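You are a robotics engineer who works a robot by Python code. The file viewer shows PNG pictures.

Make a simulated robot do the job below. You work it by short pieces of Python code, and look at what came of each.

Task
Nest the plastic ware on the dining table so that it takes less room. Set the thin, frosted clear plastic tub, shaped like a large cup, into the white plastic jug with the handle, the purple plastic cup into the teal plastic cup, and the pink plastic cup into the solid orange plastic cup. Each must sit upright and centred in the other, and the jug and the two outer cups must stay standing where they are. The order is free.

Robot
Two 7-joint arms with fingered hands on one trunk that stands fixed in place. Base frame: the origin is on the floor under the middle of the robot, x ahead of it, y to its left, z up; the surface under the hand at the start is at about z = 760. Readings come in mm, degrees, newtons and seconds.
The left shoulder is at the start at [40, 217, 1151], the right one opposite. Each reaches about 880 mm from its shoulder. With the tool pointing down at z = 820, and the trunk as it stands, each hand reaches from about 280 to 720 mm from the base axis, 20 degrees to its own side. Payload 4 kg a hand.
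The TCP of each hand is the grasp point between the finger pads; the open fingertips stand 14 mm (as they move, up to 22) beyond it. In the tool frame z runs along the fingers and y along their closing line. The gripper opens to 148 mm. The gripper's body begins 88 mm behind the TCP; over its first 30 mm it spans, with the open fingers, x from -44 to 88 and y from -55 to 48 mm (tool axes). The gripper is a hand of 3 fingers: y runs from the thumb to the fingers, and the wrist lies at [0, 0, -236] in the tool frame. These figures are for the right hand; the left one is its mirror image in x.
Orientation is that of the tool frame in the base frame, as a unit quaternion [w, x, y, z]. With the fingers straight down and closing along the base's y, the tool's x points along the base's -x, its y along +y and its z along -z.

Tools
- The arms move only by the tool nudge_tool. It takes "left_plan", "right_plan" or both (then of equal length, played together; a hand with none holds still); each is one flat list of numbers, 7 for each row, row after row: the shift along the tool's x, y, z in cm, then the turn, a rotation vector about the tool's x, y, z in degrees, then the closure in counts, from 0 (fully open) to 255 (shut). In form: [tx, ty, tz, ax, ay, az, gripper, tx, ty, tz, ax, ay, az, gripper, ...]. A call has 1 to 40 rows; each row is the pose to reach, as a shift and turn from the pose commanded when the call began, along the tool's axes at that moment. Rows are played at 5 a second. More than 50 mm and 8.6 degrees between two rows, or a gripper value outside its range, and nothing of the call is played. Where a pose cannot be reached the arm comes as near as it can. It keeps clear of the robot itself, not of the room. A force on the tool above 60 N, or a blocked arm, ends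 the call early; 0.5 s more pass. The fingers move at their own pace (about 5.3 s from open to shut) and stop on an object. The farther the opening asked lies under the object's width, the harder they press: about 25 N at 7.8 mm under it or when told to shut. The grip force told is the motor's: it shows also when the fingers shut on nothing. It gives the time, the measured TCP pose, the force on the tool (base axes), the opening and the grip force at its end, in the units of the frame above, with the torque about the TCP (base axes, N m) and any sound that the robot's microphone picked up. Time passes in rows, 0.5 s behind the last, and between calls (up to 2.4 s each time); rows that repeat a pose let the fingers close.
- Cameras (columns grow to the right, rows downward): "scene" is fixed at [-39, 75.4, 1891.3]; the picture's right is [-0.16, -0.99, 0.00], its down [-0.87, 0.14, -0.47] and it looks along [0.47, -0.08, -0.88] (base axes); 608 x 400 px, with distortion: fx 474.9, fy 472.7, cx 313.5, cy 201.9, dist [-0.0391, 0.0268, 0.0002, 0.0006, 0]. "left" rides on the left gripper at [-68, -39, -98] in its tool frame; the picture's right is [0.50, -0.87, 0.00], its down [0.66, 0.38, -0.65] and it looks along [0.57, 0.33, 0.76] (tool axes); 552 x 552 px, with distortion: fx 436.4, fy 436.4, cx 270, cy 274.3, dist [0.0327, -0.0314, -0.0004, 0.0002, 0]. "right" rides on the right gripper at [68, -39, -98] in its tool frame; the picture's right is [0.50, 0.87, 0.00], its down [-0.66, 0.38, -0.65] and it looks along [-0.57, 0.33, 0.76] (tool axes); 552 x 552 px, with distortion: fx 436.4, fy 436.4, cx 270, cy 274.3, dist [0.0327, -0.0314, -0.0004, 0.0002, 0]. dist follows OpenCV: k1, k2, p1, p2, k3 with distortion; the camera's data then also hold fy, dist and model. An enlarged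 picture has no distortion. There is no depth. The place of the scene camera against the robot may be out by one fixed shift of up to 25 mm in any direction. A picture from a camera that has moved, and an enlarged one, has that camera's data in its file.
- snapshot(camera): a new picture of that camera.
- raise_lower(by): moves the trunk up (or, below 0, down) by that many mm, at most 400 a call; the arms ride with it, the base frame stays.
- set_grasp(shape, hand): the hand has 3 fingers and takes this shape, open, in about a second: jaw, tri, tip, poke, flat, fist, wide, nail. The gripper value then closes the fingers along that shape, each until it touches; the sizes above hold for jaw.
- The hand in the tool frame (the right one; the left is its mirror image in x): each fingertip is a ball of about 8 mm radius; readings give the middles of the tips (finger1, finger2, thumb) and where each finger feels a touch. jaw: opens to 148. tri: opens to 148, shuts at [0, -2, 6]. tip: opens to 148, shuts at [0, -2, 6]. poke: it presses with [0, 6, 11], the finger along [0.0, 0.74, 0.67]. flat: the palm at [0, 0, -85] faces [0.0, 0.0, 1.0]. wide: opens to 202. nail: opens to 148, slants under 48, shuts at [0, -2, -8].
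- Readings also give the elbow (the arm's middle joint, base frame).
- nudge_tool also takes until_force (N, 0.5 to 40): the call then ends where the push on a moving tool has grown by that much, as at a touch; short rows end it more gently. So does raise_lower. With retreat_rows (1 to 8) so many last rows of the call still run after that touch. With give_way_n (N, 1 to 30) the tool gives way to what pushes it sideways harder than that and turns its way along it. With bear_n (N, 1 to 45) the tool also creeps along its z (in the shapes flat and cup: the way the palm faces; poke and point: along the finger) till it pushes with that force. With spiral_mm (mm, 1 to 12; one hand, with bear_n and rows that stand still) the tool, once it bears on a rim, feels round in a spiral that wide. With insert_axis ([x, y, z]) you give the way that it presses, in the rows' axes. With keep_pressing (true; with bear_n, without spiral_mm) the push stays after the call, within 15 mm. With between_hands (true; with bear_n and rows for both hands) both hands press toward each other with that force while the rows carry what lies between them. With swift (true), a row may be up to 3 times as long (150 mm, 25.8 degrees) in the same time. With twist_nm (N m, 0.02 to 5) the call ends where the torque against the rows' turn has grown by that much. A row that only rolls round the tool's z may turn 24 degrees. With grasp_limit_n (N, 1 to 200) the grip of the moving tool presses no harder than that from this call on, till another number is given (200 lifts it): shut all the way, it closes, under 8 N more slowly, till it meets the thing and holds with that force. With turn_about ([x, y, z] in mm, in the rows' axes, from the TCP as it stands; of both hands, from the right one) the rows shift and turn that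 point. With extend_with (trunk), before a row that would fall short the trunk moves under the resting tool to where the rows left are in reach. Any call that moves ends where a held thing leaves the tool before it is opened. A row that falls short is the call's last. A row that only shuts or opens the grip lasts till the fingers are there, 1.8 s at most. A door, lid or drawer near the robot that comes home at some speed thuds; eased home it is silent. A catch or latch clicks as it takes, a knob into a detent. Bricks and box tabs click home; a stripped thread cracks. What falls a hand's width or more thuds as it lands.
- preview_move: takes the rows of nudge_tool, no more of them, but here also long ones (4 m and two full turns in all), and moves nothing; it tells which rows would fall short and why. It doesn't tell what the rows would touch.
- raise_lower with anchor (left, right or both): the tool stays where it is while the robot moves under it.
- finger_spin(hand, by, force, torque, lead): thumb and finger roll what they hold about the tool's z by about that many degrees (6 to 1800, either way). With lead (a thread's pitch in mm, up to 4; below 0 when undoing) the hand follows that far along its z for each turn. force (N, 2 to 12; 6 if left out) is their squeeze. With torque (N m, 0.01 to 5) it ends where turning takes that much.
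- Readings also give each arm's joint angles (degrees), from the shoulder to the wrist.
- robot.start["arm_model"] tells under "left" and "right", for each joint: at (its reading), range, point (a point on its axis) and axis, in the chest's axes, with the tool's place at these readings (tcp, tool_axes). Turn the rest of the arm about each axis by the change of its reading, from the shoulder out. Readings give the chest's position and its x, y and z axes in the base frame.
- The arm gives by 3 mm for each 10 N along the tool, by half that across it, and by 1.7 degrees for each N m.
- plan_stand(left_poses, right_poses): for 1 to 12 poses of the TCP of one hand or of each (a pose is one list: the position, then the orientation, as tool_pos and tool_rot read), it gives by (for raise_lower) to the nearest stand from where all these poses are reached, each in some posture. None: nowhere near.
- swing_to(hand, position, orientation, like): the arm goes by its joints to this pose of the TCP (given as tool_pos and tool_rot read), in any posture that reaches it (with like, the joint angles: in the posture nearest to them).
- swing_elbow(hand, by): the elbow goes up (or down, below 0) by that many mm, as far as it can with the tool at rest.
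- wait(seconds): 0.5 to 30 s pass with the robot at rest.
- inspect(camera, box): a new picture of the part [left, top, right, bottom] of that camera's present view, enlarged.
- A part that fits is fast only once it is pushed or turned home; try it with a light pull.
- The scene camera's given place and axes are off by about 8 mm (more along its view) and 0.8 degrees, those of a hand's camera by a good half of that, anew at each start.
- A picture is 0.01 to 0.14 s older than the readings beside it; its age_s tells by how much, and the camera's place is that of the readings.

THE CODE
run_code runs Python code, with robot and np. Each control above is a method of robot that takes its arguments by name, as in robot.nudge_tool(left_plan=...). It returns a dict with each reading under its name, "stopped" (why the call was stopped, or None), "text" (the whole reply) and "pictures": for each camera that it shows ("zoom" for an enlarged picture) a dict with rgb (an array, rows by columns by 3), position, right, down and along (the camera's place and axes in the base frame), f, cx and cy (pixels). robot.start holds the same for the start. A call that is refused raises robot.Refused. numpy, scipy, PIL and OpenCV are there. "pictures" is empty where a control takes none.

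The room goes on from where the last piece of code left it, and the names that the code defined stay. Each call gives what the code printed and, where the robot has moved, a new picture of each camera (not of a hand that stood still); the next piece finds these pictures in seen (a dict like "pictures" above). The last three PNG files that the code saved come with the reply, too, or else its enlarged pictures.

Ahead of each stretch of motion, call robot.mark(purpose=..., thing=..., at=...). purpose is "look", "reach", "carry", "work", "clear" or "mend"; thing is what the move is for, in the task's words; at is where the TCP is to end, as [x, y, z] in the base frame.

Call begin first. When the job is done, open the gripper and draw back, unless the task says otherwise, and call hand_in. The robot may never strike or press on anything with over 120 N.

Request:
begin()

```text
The code runs in /workdir/runs/start0.
t: 0.0
left_tool_pos: [424.3, 251.6, 1150.7]
left_tool_rot: [-0.002, 0.0, 1.0, 0.0]
left_ft_force: [-0.3, -0.1, 0.4]
left_wrist_torque: [-0.02, 0.01, 0.01]
left_grip_width: 148.1
left_grasp_force: 0.0
left_shape: jaw
left_fingertips: [[-70.9, 41.1, 6.3], [70.8, 41.1, 5.8], [-0.3, -82.1, 6.1]]
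left_joint angles: [121.7, 47.2, -89.3, 103.7, -114.4, 137.1, -80.9]
left_elbow: [270.9, 463.2, 1292.8]
right_tool_pos: [520.1, -39.9, 1218.5]
right_tool_rot: [-0.001, 0.0, 1.0, -0.001]
right_ft_force: [-0.2, 0.3, -0.4]
right_wrist_torque: [0.04, 0.02, 0.01]
right_grip_width: 147.8
right_grasp_force: 0.0
right_shape: jaw
right_fingertips: [[71.4, 40.6, 5.5], [-70.5, 40.9, 6.2], [-0.3, -82.2, 6.0]]
right_joint angles: [126.4, 7.9, -97.9, 59.1, -107.3, 134.3, 93.4]
right_elbow: [339.2, -236.5, 1363.5]
trunk travel left (down, up): [-321.0, 185.0]
chest position: [4.4, 1.3, 1149.5]
chest axes: [[1.0, 0.0, -0.0045], [0.0, 1.0, -0.0011], [0.0045, 0.0011, 1.0]]
at 0 s; pictures: scene, right, left
```

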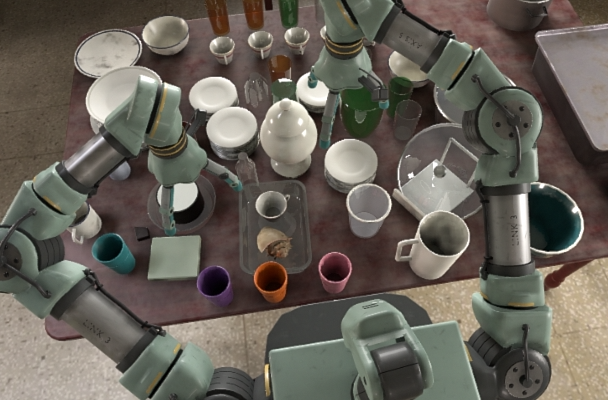

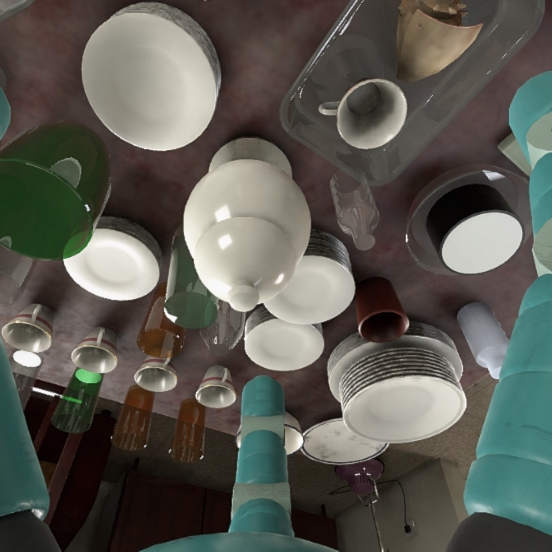

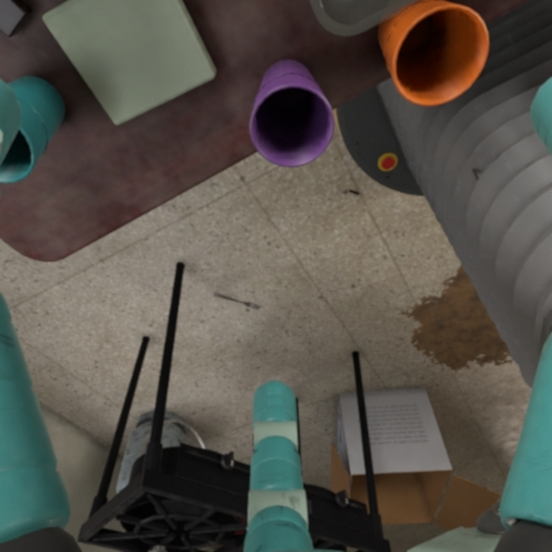

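```python
from PIL import Image
import cv2
print(robot.start.keys())
for k,p in robot.start['pictures'].items():
    print(k,{a:(b if a!='rgb' else b.shape) for a,b in p.items()})
print(robot.start['arm_model'])
z1=robot.inspect(camera='scene',box=[70,190,270,330])
z2=robot.inspect(camera='scene',box=[230,210,380,320])
z3=robot.inspect(camera='scene',box=[330,160,500,300])
print({a:(b if a!='rgb' else b.shape) for a,b in z1['pictures']['zoom'].items()})
```

```text
dict_keys(['stopped', 'text', 't', 'left_tool_pos', 'left_tool_rot', 'left_ft_force', 'left_wrist_torque', 'left_grip_width', 'left_grasp_force', 'left_shape', 'left_fingertips', 'left_joint angles', 'left_elbow', 'right_tool_pos', 'right_tool_rot', 'right_ft_force', 'right_wrist_torque', 'right_grip_width', 'right_grasp_force', 'right_shape', 'right_fingertips', 'right_joint angles', 'right_elbow', 'trunk travel left (down, up)', 'chest position', 'chest axes', 'pictures', 'arm_model'])
scene {'position': array([ -39. ,   75.4, 1891.3]), 'right': array([-0.1638, -0.9865,  0.    ]), 'down': array([-0.8688,  0.1443, -0.4736]), 'along': array([ 0.4672, -0.0776, -0.8807]), 'f': 474.9, 'cx': 313.5, 'cy': 201.9, 'fy': 472.7, 'dist': array([-0.0391,  0.0268,  0.0002,  0.0006,  0.    ]), 'model': 'radial', 'age_s': 0.083, 'rgb': (400, 608, 3)}
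right {'position': array([ 452.6,  -80.2, 1314.6]), 'right': array([-0.4989,  0.8667,  0.0014]), 'down': array([0.6566, 0.377 , 0.6532]), 'along': array([ 0.5656,  0.3268, -0.7571]), 'f': 436.4, 'cx': 270.0, 'cy': 274.3, 'fy': 436.4, 'dist': array([ 0.0327, -0.0314, -0.0004,  0.0002,  0.    ]), 'model': 'radial', 'age_s': 0.052, 'rgb': (552, 552, 3)}
left {'position': array([ 492.7,  210.9, 1248.9]), 'right': array([-0.4992, -0.8665,  0.0025]), 'down': array([-0.6556,  0.3796,  0.6527]), 'along': array([-0.5666,  0.3242, -0.7576]), 'f': 436.4, 'cx': 270.0, 'cy': 274.3, 'fy': 436.4, 'dist': array([ 0.0327, -0.0314, -0.0004,  0.0002,  0.    ]), 'model': 'radial', 'age_s': 0.05, 'rgb': (552, 552, 3)}
{'left': {'at': [121.73, 47.21, -89.25, 103.73, -114.45, 137.09, -80.86], 'range': [[-66.0, 170.0], [-23.0, 147.0], [-147.0, 147.0], [2.0, 144.0], [-164.0, 164.0], [-164.0, 164.0], [-172.0, 172.0]], 'point': [[34.8, 145.1, 1.2], [34.8, 215.2, 1.2], [98.0, 295.6, 40.8], [263.7, 462.7, 145.0], [326.0, 405.1, 185.2], [413.1, 247.5, 242.2], [413.5, 247.6, 187.2]], 'axis': [[0.0, -1.0, -0.0011], [-0.5298, -0.001, 0.8482], [-0.5761, -0.7335, -0.3607], [0.5378, -0.0079, -0.843], [-0.4612, 0.8343, -0.3021], [0.1329, 0.8547, 0.5018], [-0.0079, -0.0007, 1.0]], 'slides': [False, False, False, False, False, False, False], 'tcp': [415.0, 247.7, 6.6], 'tool_axes': [[-1.0, -0.0008, -0.0079], [-0.0008, 1.0, 0.0007], [0.0079, 0.0007, -1.0]]}, 'right': {'at': [126.39, 7.94, -97.94, 59.07, -107.28, 134.31, 93.35], 'range': [[-66.0, 170.0], [-23.0, 147.0], [-147.0, 147.0], [2.0, 144.0], [-164.0, 164.0], [-164.0, 164.0], [-172.0, 172.0]], 'point': [[34.8, -147.7, 0.8], [34.8, -217.9, 0.7], [121.9, -233.1, 65.5], [330.9, -239.1, 215.7], [399.3, -189.4, 256.3], [507.6, -43.9, 309.1], [508.1, -43.8, 254.1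]], 'axis': [[0.0, -1.0, -0.0011], [0.5968, 0.0009, -0.8024], [0.7947, -0.1389, 0.5909], [-0.5758, 0.1359, 0.8062], [0.5734, 0.7701, 0.2797], [-0.047, 0.8656, -0.4985], [0.0075, 0.0023, -1.0]], 'slides': [False, False, False, False, False, False, False], 'tcp': [509.4, -43.4, 73.4], 'tool_axes': [[-1.0, -0.0001, -0.0075], [-0.0001, 1.0, 0.0023], [0.0075, 0.0023, -1.0]]}}
{'position': array([ -39. ,   75.4, 1891.3]), 'right': array([-0.1638, -0.9865,  0.    ]), 'down': array([-0.8688,  0.1443, -0.4736]), 'along': array([ 0.4672, -0.0776, -0.8807]), 'f': 1325.0, 'cx': 708.2, 'cy': 33.7, 'age_s': 0.083, 'rgb': (397, 608, 3)}
at 0 s; pictures: 002_zoom.png, 003_zoom.png, 004_zoom.png
```

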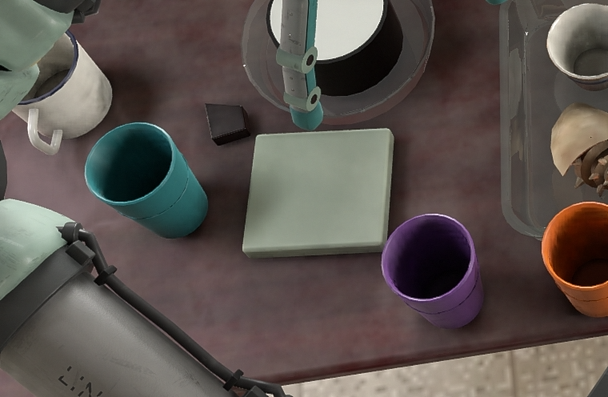

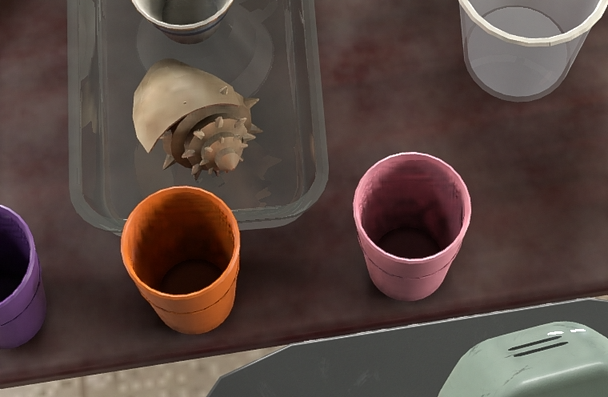

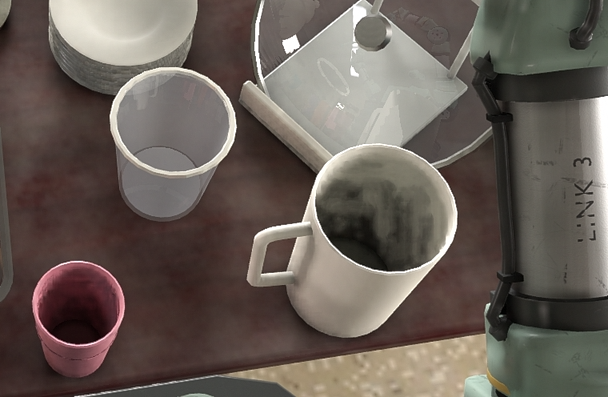

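```python
Z={}
def zoom(name,cam,box,save=True):
    r=robot.inspect(camera=cam,box=box)
    p=r['pictures']['zoom']; Z[name]=p
    if save: Image.fromarray(p['rgb']).save(name+'.png')
    return p
zoom('s_teal','scene',[70,222,160,282])
zoom('s_purple','scene',[170,255,260,315])
zoom('s_orange','scene',[226,252,316,312])
print(Z['s_teal']['rgb'].shape)
```

```text
(397, 608, 3)
at 0 s; pictures: s_teal.png, s_purple.png, s_orange.png
```

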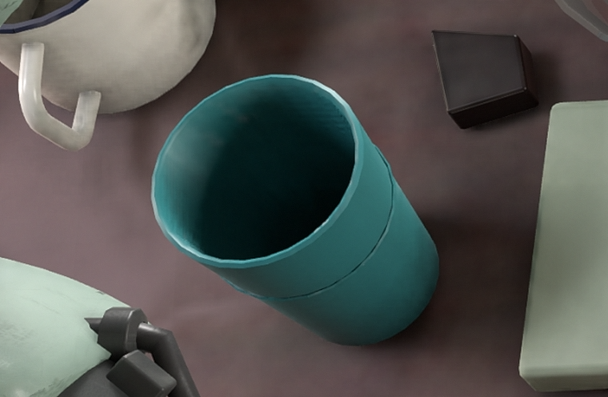

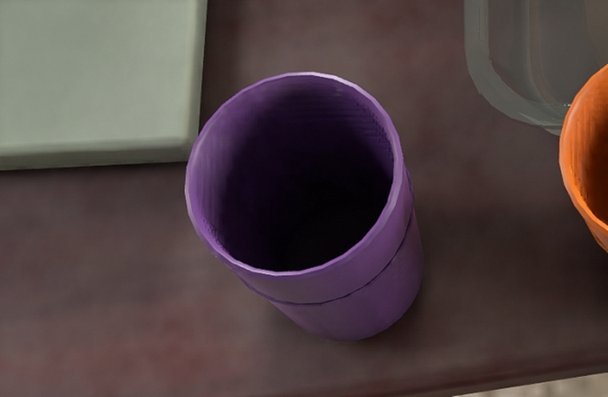

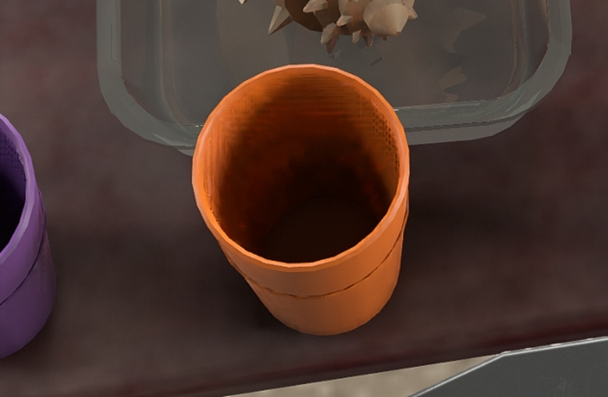

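```python
zoom('s_pink','scene',[290,242,380,302])
zoom('s_tub','scene',[320,178,418,243])
zoom('s_jug','scene',[375,204,495,284])
```

```text
at 0 s; pictures: s_pink.png, s_tub.png, s_jug.png
```

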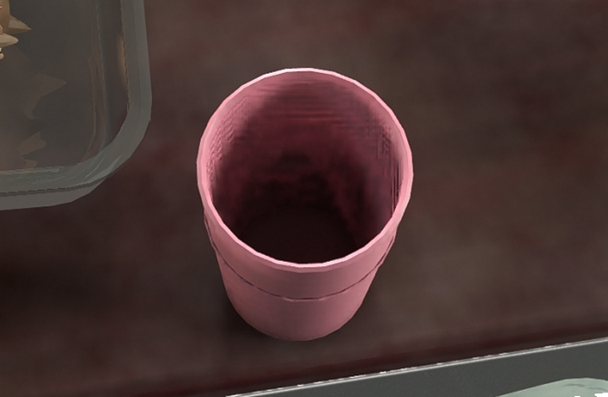

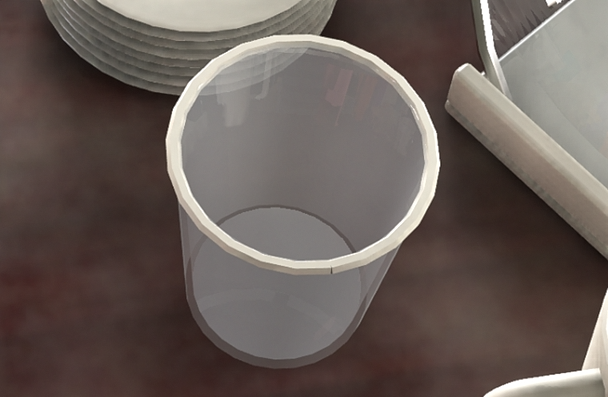

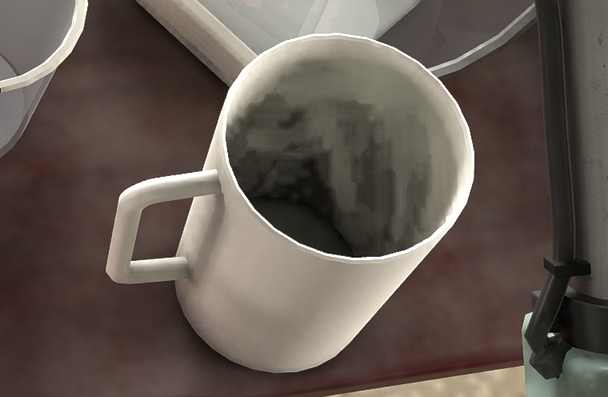

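```python
zoom('l_purple','left',[225,45,360,180])
zoom('l_orange','left',[365,0,500,135])
zoom('l_teal','left',[0,60,135,195])
```

```text
at 0 s; pictures: l_purple.png, l_orange.png, l_teal.png
```

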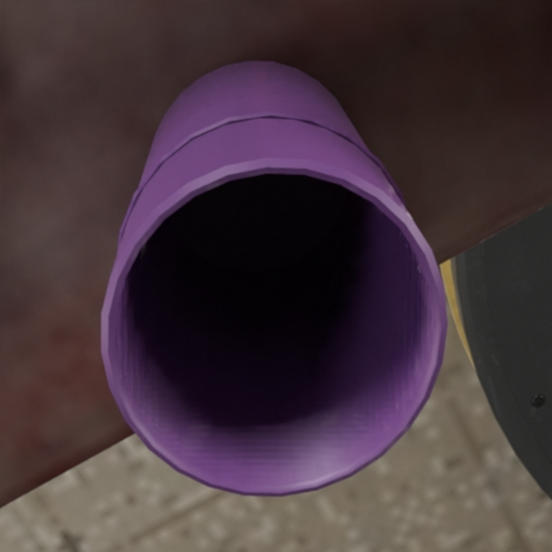

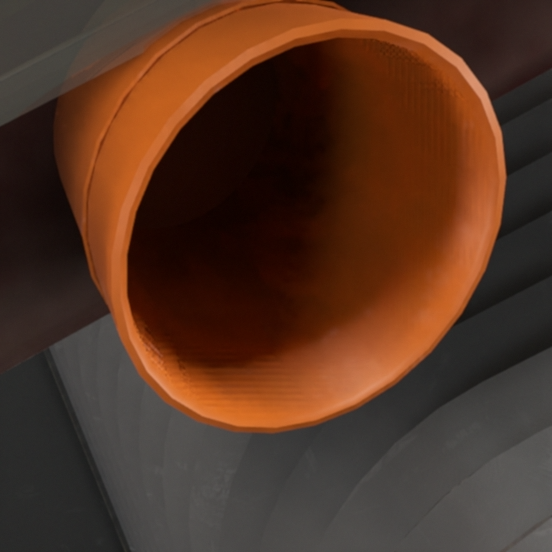

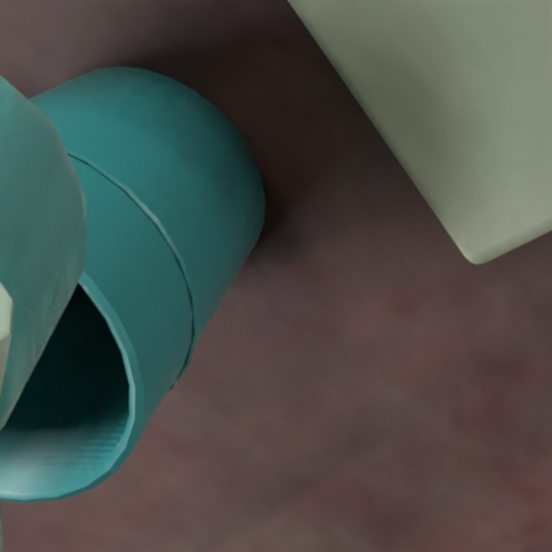

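```python
from scipy.optimize import least_squares
from scipy.spatial.transform import Rotation as Rot
def rays(p,uv):
    uv=np.atleast_2d(np.array(uv,float))
    if 'dist' in p and p.get('dist') is not None:
        K=np.array([[p['f'],0,p['cx']],[0,p.get('fy',p['f']),p['cy']],[0,0,1]])
        n=cv2.undistortPoints(uv.reshape(-1,1,2),K,np.array(p['dist'],float)).reshape(-1,2)
    else:
        n=np.c_[(uv[:,0]-p['cx'])/p['f'],(uv[:,1]-p['cy'])/p.get('fy',p['f'])]
    d=n[:,:1]*np.array(p['right'])+n[:,1:]*np.array(p['down'])+np.array(p['along'])
    return d/np.linalg.norm(d,axis=1,keepdims=True)
def onz(p,uv,z):
    d=rays(p,uv); o=np.array(p['position'],float)
    return o+d*((z-o[2])/d[:,2])[:,None]
def proj(p,P):
    P=np.atleast_2d(np.array(P,float))-np.array(p['position'])
    M=np.array([p['right'],p['down'],p['along']],float)
    c=P@np.linalg.inv(M)
    x=c[:,0]/c[:,2]; y=c[:,1]/c[:,2]
    if 'dist' in p and p.get('dist') is not None:
        k1,k2,p1,p2,k3=p['dist']; r2=x*x+y*y
        s=1+k1*r2+k2*r2**2+k3*r2**3
        x,y=x*s+2*p1*x*y+p2*(r2+2*x*x), y*s+p1*(r2+2*y*y)+2*p2*x*y
    return np.c_[x*p['f']+p['cx'],y*p.get('fy',p['f'])+p['cy']]
def fitc(P):
    P=P[:,:2]; A=np.c_[2*P,np.ones(len(P))]; b=(P**2).sum(1)
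    s=np.linalg.lstsq(A,b,rcond=None)[0]; r=np.sqrt(s[2]+s[0]**2+s[1]**2)
    f=least_squares(lambda x:np.linalg.norm(P-x[:2],axis=1)-x[2],[s[0],s[1],r])
    return f.x, np.sqrt((f.fun**2).mean())
rim={
's_teal':[(151,196),(161,150),(187,114),(225,87),(272,74),(322,83),(351,110),(364,150),(358,185),(336,222),(300,251),(237,268),(190,256),(160,226)],
's_purple':[(185,187),(196,141),(220,107),(260,81),(305,72),(358,85),(388,116),(403,165),(396,205),(372,241),(335,266),(282,277),(232,264),(198,230)],
's_orange':[(192,167),(202,127),(226,94),(262,72),(304,64),(355,75),(391,105),(410,158),(403,200),(378,238),(343,261),(293,271),(237,252),(203,212)],
's_pink':[(197,168),(205,129),(228,95),(262,75),(303,68),(355,80),(393,111),(413,168),(405,207),(381,242),(346,264),(303,272),(245,253),(209,214)],
's_tub':[(166,150),(175,103),(203,66),(246,42),(300,34),(357,46),(402,76),(432,123),(440,165),(426,212),(385,253),(332,274),(277,272),(223,249),(181,202)],
's_jug':[(218,140),(228,94),(257,58),(292,39),(330,33),(385,43),(435,76),(465,120),(475,160),(466,204),(429,245),(364,263),(305,250),(256,219),(227,178)],
'l_purple':[(101,325),(116,259),(160,199),(216,168),(270,159),(335,169),(400,209),(435,261),(447,325),(430,402),(374,464),(275,496),(180,468),(120,402)],
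'l_orange':[(112,268),(126,188),(170,108),(250,42),(340,18),(430,36),(484,90),(506,180),(488,264),(440,342),(360,406),(270,433),(190,416),(130,352)],
'l_teal':[(86,273),(118,316),(137,362),(143,400),(136,440),(115,470),(85,491),(45,502),(5,502)],
}
base={
's_teal':[(439,265),(435,290),(420,316),(395,336),(360,346),(335,343)],
's_purple':[(424,270),(417,297),(398,322),(372,336),(345,341),(315,335)],
's_orange':[(398,283),(381,311),(355,330),(325,336),(296,330),(272,315)],
's_pink':[(361,305),(338,329),(303,341),(268,335),(244,319),(232,304)],
's_tub':[(187,300),(200,334),(230,358),(280,369),(325,359),(355,335),(370,300)],
's_jug':[(176,290),(186,321),(215,352),(250,369),(285,373),(318,367),(340,353)],
'l_purple':[(165,112),(190,85),(222,67),(257,61),(292,66),(322,85),(338,106)],
'l_teal':[(85,73),(125,67),(165,77),(205,100),(240,135),(260,175),(266,205),(261,233)],
}
for k in rim:
    for z in (860,880,900,920):
        print(k,z,*[np.round(a,1) for a in fitc(onz(Z[k],rim[k],z))])
    if k in base: print('   base',*[np.round(a,1) for a in fitc(onz(Z[k],base[k],760))])
```

```text
s_teal 860 [465.9 483.4  37.6] 0.2
s_teal 880 [456.1 475.5  36.8] 0.2
s_teal 900 [446.3 467.6  36.1] 0.2
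s_teal 920 [436.5 459.7  35.4] 0.2
   base [460.6 478.9  26.8] 0.1
s_purple 860 [342.8 242.   37.4] 0.3
s_purple 880 [335.4 238.7  36.6] 0.3
s_purple 900 [328.  235.5  35.9] 0.3
s_purple 920 [320.6 232.3  35.2] 0.3
   base [338.3 239.4  27.1] 0.2
s_orange 860 [331.7 112.9  37.7] 0.2
s_orange 880 [324.5 112.2  36.9] 0.2
s_orange 900 [317.4 111.4  36.2] 0.2
s_orange 920 [310.2 110.7  35.5] 0.2
   base [328.1 111.7  28. ] 0.1
s_pink 860 [330.7 -36.3  37.7] 0.2
s_pink 880 [323.5 -34.2  36.9] 0.2
s_pink 900 [316.3 -32.   36.2] 0.2
s_pink 920 [309.1 -29.8  35.5] 0.2
   base [327.2 -36.4  27.8] 0.1
s_tub 860 [ 483.3 -149.4   55.5] 0.2
s_tub 880 [ 473.1 -145.1   54.5] 0.2
s_tub 900 [ 463.  -140.7   53.4] 0.2
s_tub 920 [ 452.9 -136.4   52.3] 0.2
   base [ 471.7 -145.8   40.6] 0.6
s_jug 860 [ 372.6 -308.2   61.3] 0.4
s_jug 880 [ 364.6 -300.8   60.1] 0.4
s_jug 900 [ 356.6 -293.3   58.9] 0.4
s_jug 920 [ 348.6 -285.9   57.7] 0.4
   base [ 344.2 -283.8   49.4] 0.3
l_purple 860 [344.1 272.2  38.5] 0.5
l_purple 880 [351.8 269.   36.5] 0.4
l_purple 900 [359.4 265.9  34.5] 0.4
l_purple 920 [367.1 262.7  32.5] 0.4
   base [348.2 271.8  27.4] 0.2
l_orange 860 [334.8 140.3  38.6] 0.4
l_orange 880 [342.9 143.9  36.6] 0.4
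l_orange 900 [351.  147.5  34.6] 0.4
l_orange 920 [359.2 151.2  32.6] 0.3
l_teal 860 [469.8 523.7  39.6] 0.1
l_teal 880 [471.  507.6  37.5] 0.1
l_teal 900 [472.2 491.5  35.5] 0.1
l_teal 920 [473.3 475.4  33.5] 0.1
   base [469.2 516.9  28.2] 0.1
at 0 s; pictures: none, as the robot has not moved
```

```python
q=[0,0,1,0]
print(robot.plan_stand(left_poses=[[348,271,872]+q,[348,271,1010]+q,[470,514,1010]+q,[470,514,900]+q],
  right_poses=[[338,-4,872]+q,[338,-4,1010]+q,[339,142,1010]+q,[339,142,900]+q,[482,-113,885]+q,[482,-113,1080]+q,[355,-251,1080]+q,[355,-251,930]+q])['text'])
S0=robot.start
zoom('s_jug2','scene',[410,206,476,256])
zoom('s_lhand','scene',[140,140,260,245])
zoom('s_mid','scene',[250,70,430,200])
P=onz(Z['s_jug'],[(251,196),(280,198),(305,207),(330,223),(350,248)],768)
print(fitc(P), np.linalg.norm(P[:,:2]-[344.5,-283.5],axis=1))
```

```text
by: 0.0
(array([ 341.93285968, -281.07592307,   47.63521764]), np.float64(0.12827342485582038)) [44.96616473 44.35757306 43.94046585 44.42333374 44.65110419]
at 0 s; pictures: scene, s_jug2.png, s_lhand.png, s_mid.png
```

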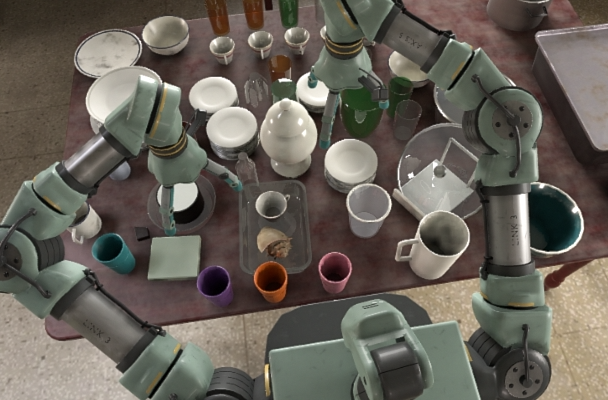

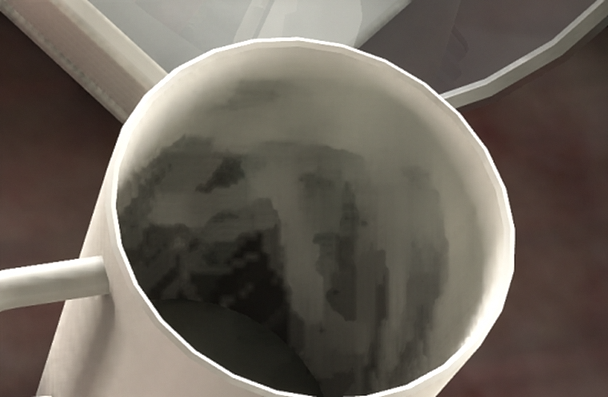

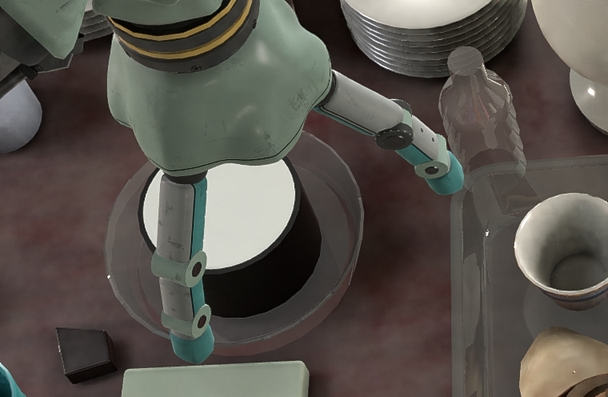

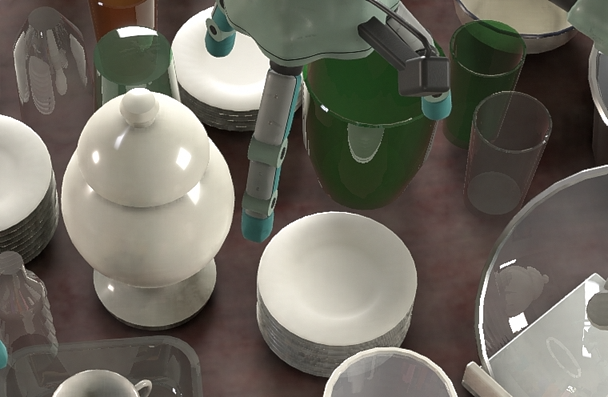

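```python
def Rq(q): return Rot.from_quat([q[1],q[2],q[3],q[0]])
def tips(r,h):
    return np.array(r[h+'_tool_pos'])+Rq(r[h+'_tool_rot']).apply(np.array(r[h+'_fingertips']))
print(tips(S0,'left'),proj(Z['s_lhand'],tips(S0,'left')))
print(tips(S0,'right'),proj(Z['s_mid'],tips(S0,'right')))
print(proj(S0['pictures']['left'],tips(S0,'left')),proj(S0['pictures']['right'],tips(S0,'right')))
def adj(p,x):
    R=Rot.from_rotvec(np.radians(x[3:6])); q=dict(p)
    q['position']=np.array(p['position'])+x[:3]
    for k in('right','down','along'): q[k]=R.apply(np.array(p[k],float))
    return q
def tri(obs):
    A=np.zeros((3,3));b=np.zeros(3)
    for p,uv in obs:
        d=rays(p,uv)[0];M=np.eye(3)-np.outer(d,d);A+=M;b+=M@p['position']
    X=np.linalg.solve(A,b)
    return X,[np.linalg.norm(np.cross(X-p['position'],rays(p,uv)[0])) for p,uv in obs]
print('knob',tri([(Z['s_mid'],(139,107)),(S0['pictures']['right'],(244,297))]))
zoom('r_plates','right',[70,0,230,160])
zoom('r_thumb','right',[215,350,315,450])
zoom('l_thumb','left',[225,350,325,450])
print(proj(Z['r_thumb'],tips(S0,'right')[2]),proj(Z['l_thumb'],tips(S0,'left')[2]))
```

```text
[[ 495.1742329   292.7        1144.11645153]
 [ 353.47736649  292.7        1145.18324527]
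 [ 424.5755977   169.5        1144.5988488 ]] [[128.57014282  76.61171738]
 [129.56618547 328.19093399]
 [384.70181406 161.07402129]]
[[ 4.48689062e+02  6.89061622e-01  1.21306162e+03]
 [ 5.90587377e+02  9.87377225e-01  1.21207723e+03]
 [ 5.20388164e+02 -1.22111836e+02  1.21266382e+03]] [[212.57201027 206.7035301 ]
 [175.72156957  24.98304644]
 [392.80554913  85.28759304]]
[[-34.70693846 110.09617167]
 [266.0976735  404.18296771]
 [564.25022937 108.79927796]] [[583.10818866 106.97959856]
 [273.30911324 404.50124976]
 [-33.61481127 110.53071869]]
knob (array([ 665.68776178,   22.32951416, 1059.66308183]), [np.float64(6.652901291256608), np.float64(6.652901291256503)])
[[-1361.80049286 -1314.36688732]] [[ 1860.57475214 -1323.27439075]]
at 0 s; pictures: r_plates.png, r_thumb.png, l_thumb.png
```

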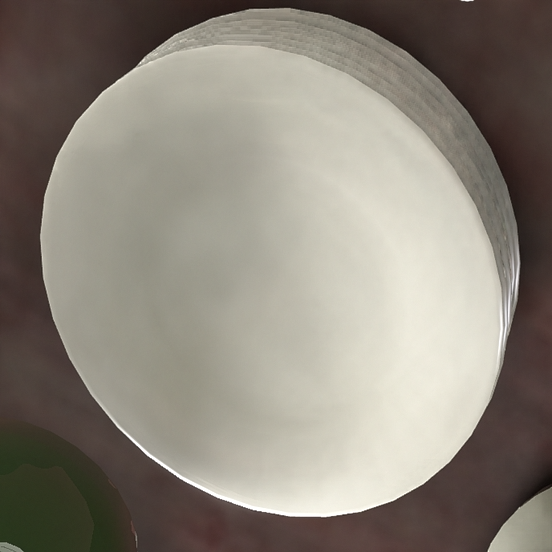

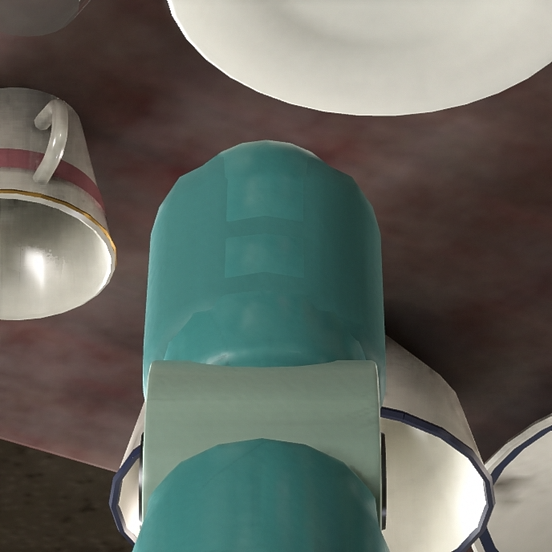

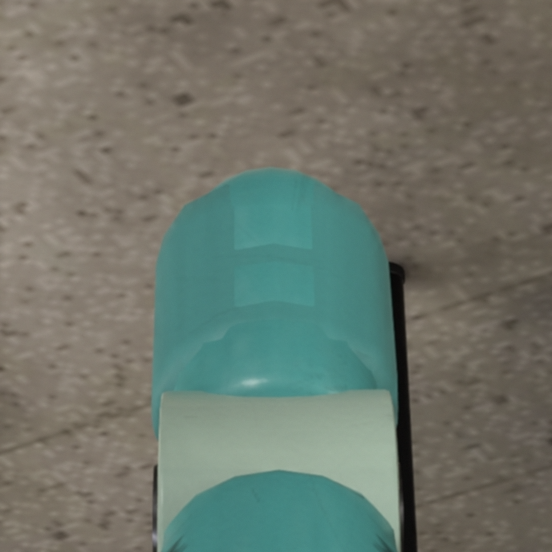

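```python
from scipy.ndimage import map_coordinates, gaussian_filter
def refine(p,uv,w=4,n=72,full=True,z=872):
    # fit a circle through picked pts, then snap to the strongest edge along the normal
    c,_=fitc(onz(p,uv,z))
    P=onz(p,uv,z); a=np.unwrap(np.arctan2(P[:,1]-c[1],P[:,0]-c[0]))
    th=np.linspace(0,2*np.pi,n,endpoint=False) if full else np.linspace(a.min(),a.max(),n//3)
    C=lambda r:proj(p,np.c_[c[0]+r*np.cos(th),c[1]+r*np.sin(th),np.full(len(th),z)])
    u=C(c[2]); nn=C(c[2]+1)-u; nn/=np.linalg.norm(nn,axis=1,keepdims=True)
    im=gaussian_filter(p['rgb'].astype(float),(0.8,0.8,0)); s=np.arange(-w,w+.01,.25); out=[]
    for ui,ni in zip(u,nn):
        q=ui+s[:,None]*ni
        v=np.stack([map_coordinates(im[...,k],[q[:,1],q[:,0]],order=1,mode='nearest') for k in range(3)],1)
        g=np.linalg.norm(np.gradient(v,axis=0),axis=1); out.append(q[g.argmax()])
    return np.array(out)
POSE={k:S0 for k in Z}
Z['r0']=S0['pictures']['right'];POSE['r0']=S0
def camof(name,X):
    p=Z[name]; h=name[0]
    if h=='s': return adj(p,X['cs'])
    hand='left' if h=='l' else 'right'
    R=Rq(POSE[name][hand+'_tool_rot']); x=X['c'+h]
    return adj(p,np.r_[R.apply(x[:3]),R.apply(x[3:])])
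CO=[] # circle observations: picture, object, which, uv, sigma mm
for k in rim: CO.append((k,k[2:],'rim',np.array(rim[k],float),0.6))
for k in base: CO.append((k,k[2:],'base',np.array(base[k],float),0.8))
CO.append(('s_mid','plates','rim',np.array([(257,277),(268,244),(297,219),(337,211),(380,221),(407,246),(417,281),(406,316),(376,339),(338,346),(296,336),(267,310)],float),1.0))
CO.append(('r_plates','plates','rim',np.array([(40,238),(54,160),(100,93),(160,57),(225,45),(310,60),(400,112),(470,195),(501,290),(496,380),(460,452),(395,503),(320,517),(230,500),(140,448),(70,355)],float),1.0))
TO=[('s_lhand','left',1,(193,343)),('s_lhand','left',2,(445,178)),('s_mid','right',0,(256,227)),('s_mid','right',1,(219,43)),('s_mid','right',2,(436,106))]
HT=[('r_thumb','right',1,(265,256)),('l_thumb','left',1,(274,283))]
X={'cs':np.zeros(6),'cl':np.zeros(6),'cr':np.zeros(6),'zt':np.array([760.]),'cup':np.array([112,37.2,27.5]),
 'teal':np.array([470,514.]),'purple':np.array([348,271.]),'orange':np.array([339,142.]),'pink':np.array([338,-4.]),
 'tub':np.array([482,-113,122,54.3,40.6]),'jug':np.array([355,-251,168,57.3,49.4]),'plates':np.array([620,-100,60,70,0.]),'knob':np.array([666,40,1060.])}
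def circ(X,obj,which):
    o=X[obj]; d=X['cup'] if len(o)==2 else o[2:]
    if which=='rim': return o[:2],X['zt'][0]+d[0],d[1]
    return o[:2],X['zt'][0]+1,d[2]
def resid(X):
    r=[X['cs'][:3]/18,X['cs'][3:]/0.6,X['cl'][:3]/3,X['cl'][3:]/0.35,X['cr'][:3]/3,X['cr'][3:]/0.35,(X['zt']-760)/5,X['plates'][4:]]
    for k,obj,w,uv,s in CO:
        c,z,R=circ(X,obj,w); P=onz(camof(k,X),uv,z)
        r.append((np.linalg.norm(P[:,:2]-c,axis=1)-R)/s*min(1,np.sqrt(10/len(uv))))
    for k,h,i,uv in TO: r.append((proj(camof(k,X),tips(POSE[k],h)[i])[0]-uv)/3.5)
    for k,h,i,uv in HT: r.append((proj(camof(k,X),tips(POSE[k],h)[i])[0]-uv)/np.array([6,25]))
    r.append((proj(camof('s_mid',X),X['knob'])[0]-(139,107))/2); r.append((proj(camof('r0',X),X['knob'])[0]-(244,297))/2)
    return np.concatenate(r)
def solve():
    global X
    ks=list(X); sz=np.cumsum([0]+[len(X[k]) for k in ks])
    un=lambda v:{k:v[sz[i]:sz[i+1]] for i,k in enumerate(ks)}
    f=least_squares(lambda v:resid(un(v)),np.concatenate([X[k] for k in ks]),loss='soft_l1')
    X=un(f.x); sd=un(np.sqrt(np.diag(np.linalg.pinv(f.jac.T@f.jac))))
    for k in ks: print(k,np.round(X[k],2),'+-',np.round(sd[k],1))
    print('cost',f.cost,len(f.fun))
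np.set_printoptions(suppress=True,linewidth=160)
solve()
```

```text
cs [ 3.93 14.32 10.81  0.54 -0.26  0.59] +- [3.2 3.2 3.6 0.1 0.2 0.2]
cl [-3.06  2.68 -3.15  0.47 -0.17  0.1 ] +- [1.6 1.3 1.6 0.2 0.2 0.2]
cr [ 1.63  4.08 -2.62  0.18 -0.18 -0.11] +- [2.6 2.1 2.5 0.3 0.3 0.4]
zt [758.71] +- [2.9]
cup [110.67  37.83  28.09] +- [1.2 0.2 0.4]
teal [474.14 515.92] +- [1.7 2.2]
purple [351.3  270.93] +- [1.3 1.1]
orange [341.21 141.07] +- [1.3 0.9]
pink [341.23  -8.58] +- [1.5 1.2]
tub [ 488.34 -117.55  123.87   54.94   41.05] +- [2.2 1.6 2.2 0.4 0.8]
jug [ 360.06 -257.68  172.15   57.6    49.65] +- [2.4 2.4 2.9 0.4 1.2]
plates [ 657.79 -110.82   59.26   72.45    0.  ] +- [4.3 1.9 6.5 0.7 1. ]
knob [ 720.42   49.4  1008.35] +- [5.9 2.  6.7]
cost 23.747325205349846 242
at 0 s; pictures: none, as the robot has not moved
```

```python
from scipy.spatial.transform import Slerp
from scipy.interpolate import PchipInterpolator
ST={'r':S0}; GR={'left':0,'right':0}
DOWN=Rq([0,0,1,0])
def yaw(a): return Rot.from_euler('z',a,degrees=True)*DOWN
def cur(h): r=ST['r']; return np.array(r[h+'_tool_pos'],float),Rq(r[h+'_tool_rot'])
def torows(h,P,Rs,G):
    p0,R0=cur(h); rows=[]
    for p,R,g in zip(P,Rs,G):
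        rows+=list(R0.inv().apply(p-p0)/10)+list(np.degrees((R0.inv()*R).as_rotvec()))+[float(g)]
    return [float(v) for v in rows]
def path(h,wps,R1=None,g1=None,step=36,blend=40,gspan=(0,1),nmin=2):
    p0,R0=cur(h); R1=R0 if R1 is None else R1; g0=GR[h]; g1=g0 if g1 is None else g1
    W=[p0]+[np.array(w,float) for w in wps]; pts=[W[0]]
    bl=blend if hasattr(blend,'__len__') else [blend]*len(W)
    for i in range(1,len(W)-1):
        a,b,c=W[i-1],W[i],W[i+1]; la,lc=np.linalg.norm(a-b),np.linalg.norm(c-b)
        s=b+(a-b)/la*min(bl[i-1],la*(0.95 if i==1 else .5)); e=b+(c-b)/lc*min(bl[i-1],lc*(0.95 if i==len(W)-2 else .5))
        for t in np.linspace(0,1,15): pts.append((1-t)**2*s+2*t*(1-t)*b+t*t*e)
    pts.append(W[-1]); pts=np.array(pts); L=np.r_[0,np.cumsum(np.linalg.norm(np.diff(pts,axis=0),axis=1)+1e-9)]
    ang=np.degrees((R0.inv()*R1).magnitude())
    n=int(max(nmin,np.ceil(1.36*L[-1]/step),np.ceil(1.36*ang/7.5)))
    tt=np.linspace(0,1,401); v=np.clip(np.minimum(tt,1-tt)/0.26,0,1); v=v*v*(3-2*v); S=np.cumsum(v); S=(S-S[0])/(S[-1]-S[0])
    t=np.arange(1,n+1)/n; s=np.interp(t,tt,S)
    P=np.stack([np.interp(s*L[-1],L,pts[:,k]) for k in range(3)],1)
    Rs=Slerp([0,1],Rot.concatenate([R0,R1]))(np.clip(s,0,1))
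    G=g0+(g1-g0)*np.clip((t-gspan[0])/(gspan[1]-gspan[0]),0,1)
    return P,Rs,np.round(G)
def show(r,h):
    print('t',r['t'],'stopped',r['stopped'])
    for l in r['text'].split('\n'):
        o='right' if h=='left' else 'left'
        if not l.startswith(o) and not l.startswith('chest axes') and not l.startswith('t:'): print('  ',l)
def go(h,wps,R1=None,g1=None,step=36,blend=40,gspan=(0,1),nmin=2,dry=False,**kw):
    P,Rs,G=path(h,wps,R1,g1,step,blend,gspan,nmin); rows=torows(h,P,Rs,G)
    if dry:
        print(len(P),robot.preview_move(**{h+'_plan':rows})['text']); return P
    r=robot.nudge_tool(**{h+'_plan':rows},**kw); ST['r']=r; GR[h]=G[-1]; show(r,h); return r
go('left',[[351.3,271,990],[351.3,271,915]],DOWN,60,blend=60,dry=True)
robot.mark(purpose='reach',thing='purple plastic cup',at=[351,271,869])
r=go('left',[[351.3,271,990],[351.3,271,915]],DOWN,60,blend=60)
```

```text
10 every row is in reach
left fingertips at the last pose, as now bent (base frame): [[423.0, 309.0, 911.0], [281.0, 309.0, 910.0], [352.0, 186.0, 911.0]]
t 3.2 stopped None
   left_tool_pos: [352.7, 266.8, 915.9]
   left_tool_rot: [0.003, -0.001, 1.0, -0.001]
   left_ft_force: [-0.6, 1.0, 0.1]
   left_wrist_torque: [0.03, -0.02, 0.02]
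   left_grip_width: 108.3
   left_grasp_force: 0.1
   left_shape: jaw
   left_fingertips: [[-55.3, 31.9, 5.6], [55.7, 32.1, 5.8], [0.5, -64.6, 5.9]]
   left_joint angles: [89.5, 62.0, -88.4, 135.4, -125.6, 110.6, -52.3]
   left_elbow: [239.1, 523.6, 1152.2]
   left joints allow a turn about the tool's z of: [130.0, -260.0]
   trunk travel left (down, up): [-321.0, 185.0]
   chest position: [4.1, 1.6, 1149.5]
at 3 s; pictures: scene, left
```

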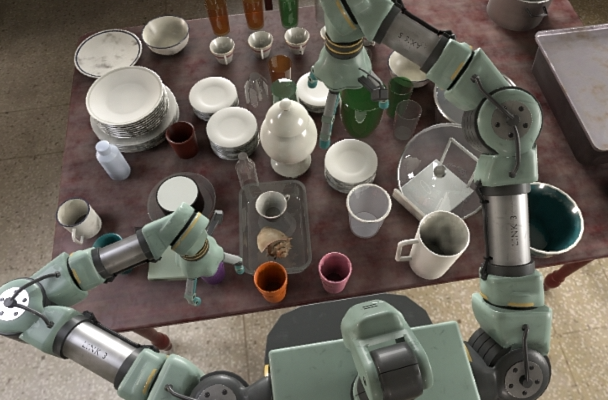

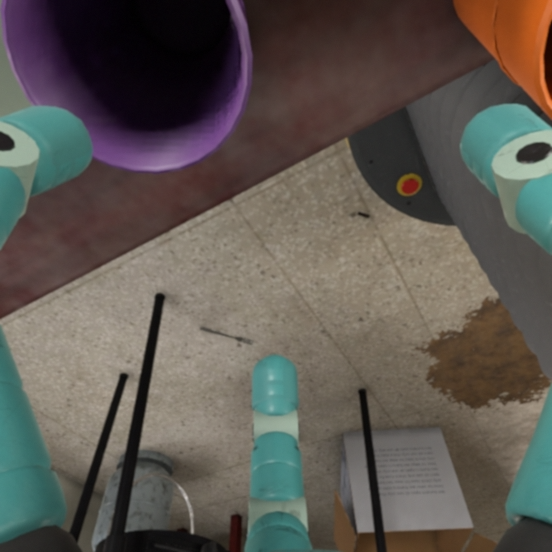

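```python
def snap(name,cam,box=None,save=True):
    r=robot.snapshot(camera=cam) if box is None else robot.inspect(camera=cam,box=box)
    p=r['pictures'][cam if box is None else 'zoom']; Z[name]=p
    if 'left_tool_pos' in r: ST['r']=r
    POSE[name]=ST['r']
    if save: Image.fromarray(p['rgb']).save(name+'.png')
    return r
r=snap('l_1','left'); print(r['text']); print({a:b for a,b in Z['l_1'].items() if a!='rgb'})
snap('s_1','scene',[130,215,295,325])
def overlay(name,objs,out=None,sc=1):
    p=camof(name,X); im=cv2.resize(p['rgb'].copy(),None,fx=sc,fy=sc,interpolation=cv2.INTER_CUBIC); th=np.linspace(0,2*np.pi,90)
    for o in objs:
        cs=[circ(X,o,w) for w in('rim','base')] if isinstance(o,str) else [o]
        for c,z,R in cs:
            P=np.c_[c[0]+R*np.cos(th),c[1]+R*np.sin(th),np.full(90,z)]
            ok=((P-p['position'])@p['along'])/np.linalg.norm(P-p['position'],axis=1)>0.6
            for u in proj(p,P)[ok]: cv2.circle(im,(int(round((u[0]+.5)*sc-.5)),int(round((u[1]+.5)*sc-.5))),1,(255,255,0),-1)
    Image.fromarray(im).save((out or name+'_ov')+'.png')
overlay('l_1',['purple','orange']); overlay('s_1',['purple','orange'])
```

```text
taken
{'position': array([ 418.9,  229. , 1013.8]), 'right': array([-0.4992, -0.8665,  0.0009]), 'down': array([-0.6582,  0.3798,  0.6499]), 'along': array([-0.5635,  0.324 , -0.7599]), 'f': 436.4, 'cx': 270.0, 'cy': 274.3, 'fy': 436.4, 'dist': array([ 0.0327, -0.0314, -0.0004,  0.0002,  0.    ]), 'model': 'radial', 'age_s': 0.036}
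at 3 s; pictures: s_1.png, l_1_ov.png, s_1_ov.png
```

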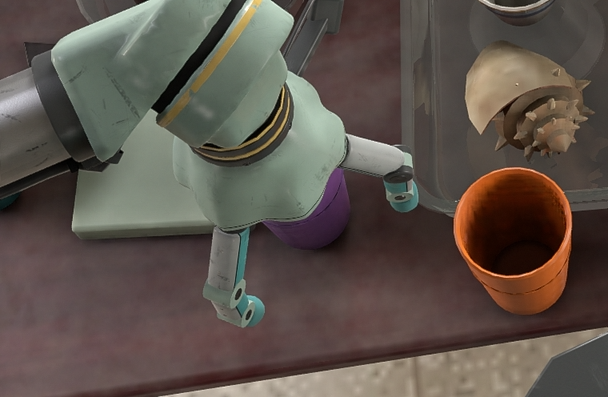

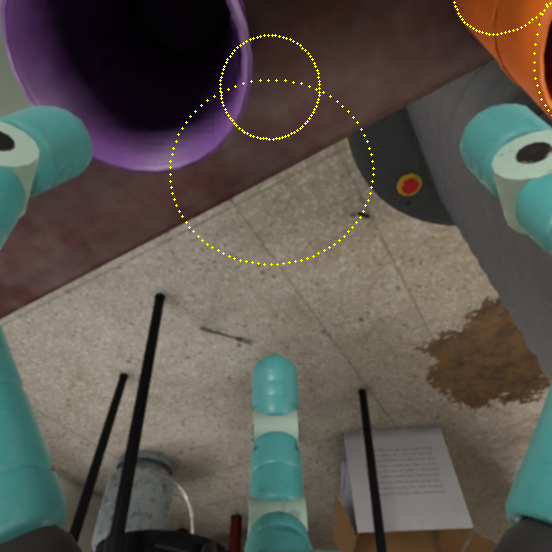

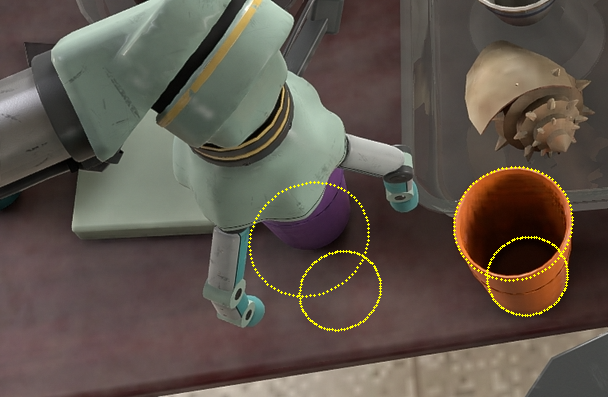

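```python
uv=[(3,8),(5,45),(16,80),(28,100),(97,159),(125,168),(155,171),(190,165),(220,145),(243,110),(253,65),(250,30),(243,5)]
u1=refine(Z['l_1'],uv,w=4,n=120,full=False,z=869)
u1=u1[~((u1[:,0]>26)&(u1[:,0]<98)&(u1[:,1]>95))]
print(fitc(onz(camof('l_1',X),u1,869.4)))
ub=[(272,230),(290,244),(313,249),(333,243),(347,227),(351,208)]
print(fitc(onz(camof('s_1',X),ub,760)))
X['purple2']=np.array([415,285.])
CO.append(('l_1','purple2','rim',u1,0.4)); CO.append(('s_1','purple2','base',np.array(ub,float),1.2))
CO.append(('l_1','orange','base',np.array([(454,3),(457,13),(463,23)],float),1.0))
solve()
overlay('l_1',['purple2','orange'],sc=2)
print(proj(camof('l_1',X),tips(ST['r'],'left')),proj(camof('s_1',X),tips(ST['r'],'left')))
snap('s_full1','scene',save=False); overlay('s_full1',['purple2','orange','pink','teal','tub','jug'],sc=2)
```

```text
(array([410.74581187, 286.9846998 ,  37.0164729 ]), np.float64(0.3525675062838129))
(array([412.51106408, 287.48132937,  29.05507275]), np.float64(0.8523109885613279))
cs [ 2.19 11.84 15.34  0.6  -0.19  0.73] +- [3.1 2.9 2.8 0.1 0.2 0.2]
cl [-2.89  3.16 -3.13  0.45 -0.27 -0.02] +- [1.4 1.  1.6 0.1 0.1 0.2]
cr [ 1.85  4.07 -2.84  0.23 -0.2  -0.1 ] +- [2.8 2.2 2.6 0.3 0.3 0.4]
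zt [755.21] +- [2.5]
cup [110.92  38.06  28.51] +- [1.2 0.2 0.4]
teal [473.73 518.93] +- [1.5 1.6]
purple [350.57 271.74] +- [1.3 0.9]
orange [340.69 140.87] +- [1.3 0.8]
pink [341.06  -9.76] +- [1.5 1. ]
tub [ 488.95 -118.92  125.     55.25   41.27] +- [2.2 1.4 2.1 0.3 0.8]
jug [ 360.32 -260.27  173.61   57.92   49.99] +- [2.3 2.  2.8 0.4 1.2]
plates [ 658.57 -111.44   60.96   72.77   -0.  ] +- [4.3 1.9 6.6 0.7 1. ]
knob [ 721.28   49.53 1007.53] +- [6.  2.  6.7]
purple2 [410.69 288.59] +- [1.3 1.1]
cost 31.350447168204227 283
[[ 65.09209157 139.76138671]
 [280.03565567 373.00977548]
 [507.94467942 137.86281466]] [[247.78160164 135.75865862]
 [254.49827874 305.29314834]
 [406.70065512 195.67657532]]
at 3 s; pictures: l_1_ov.png, s_full1_ov.png
```

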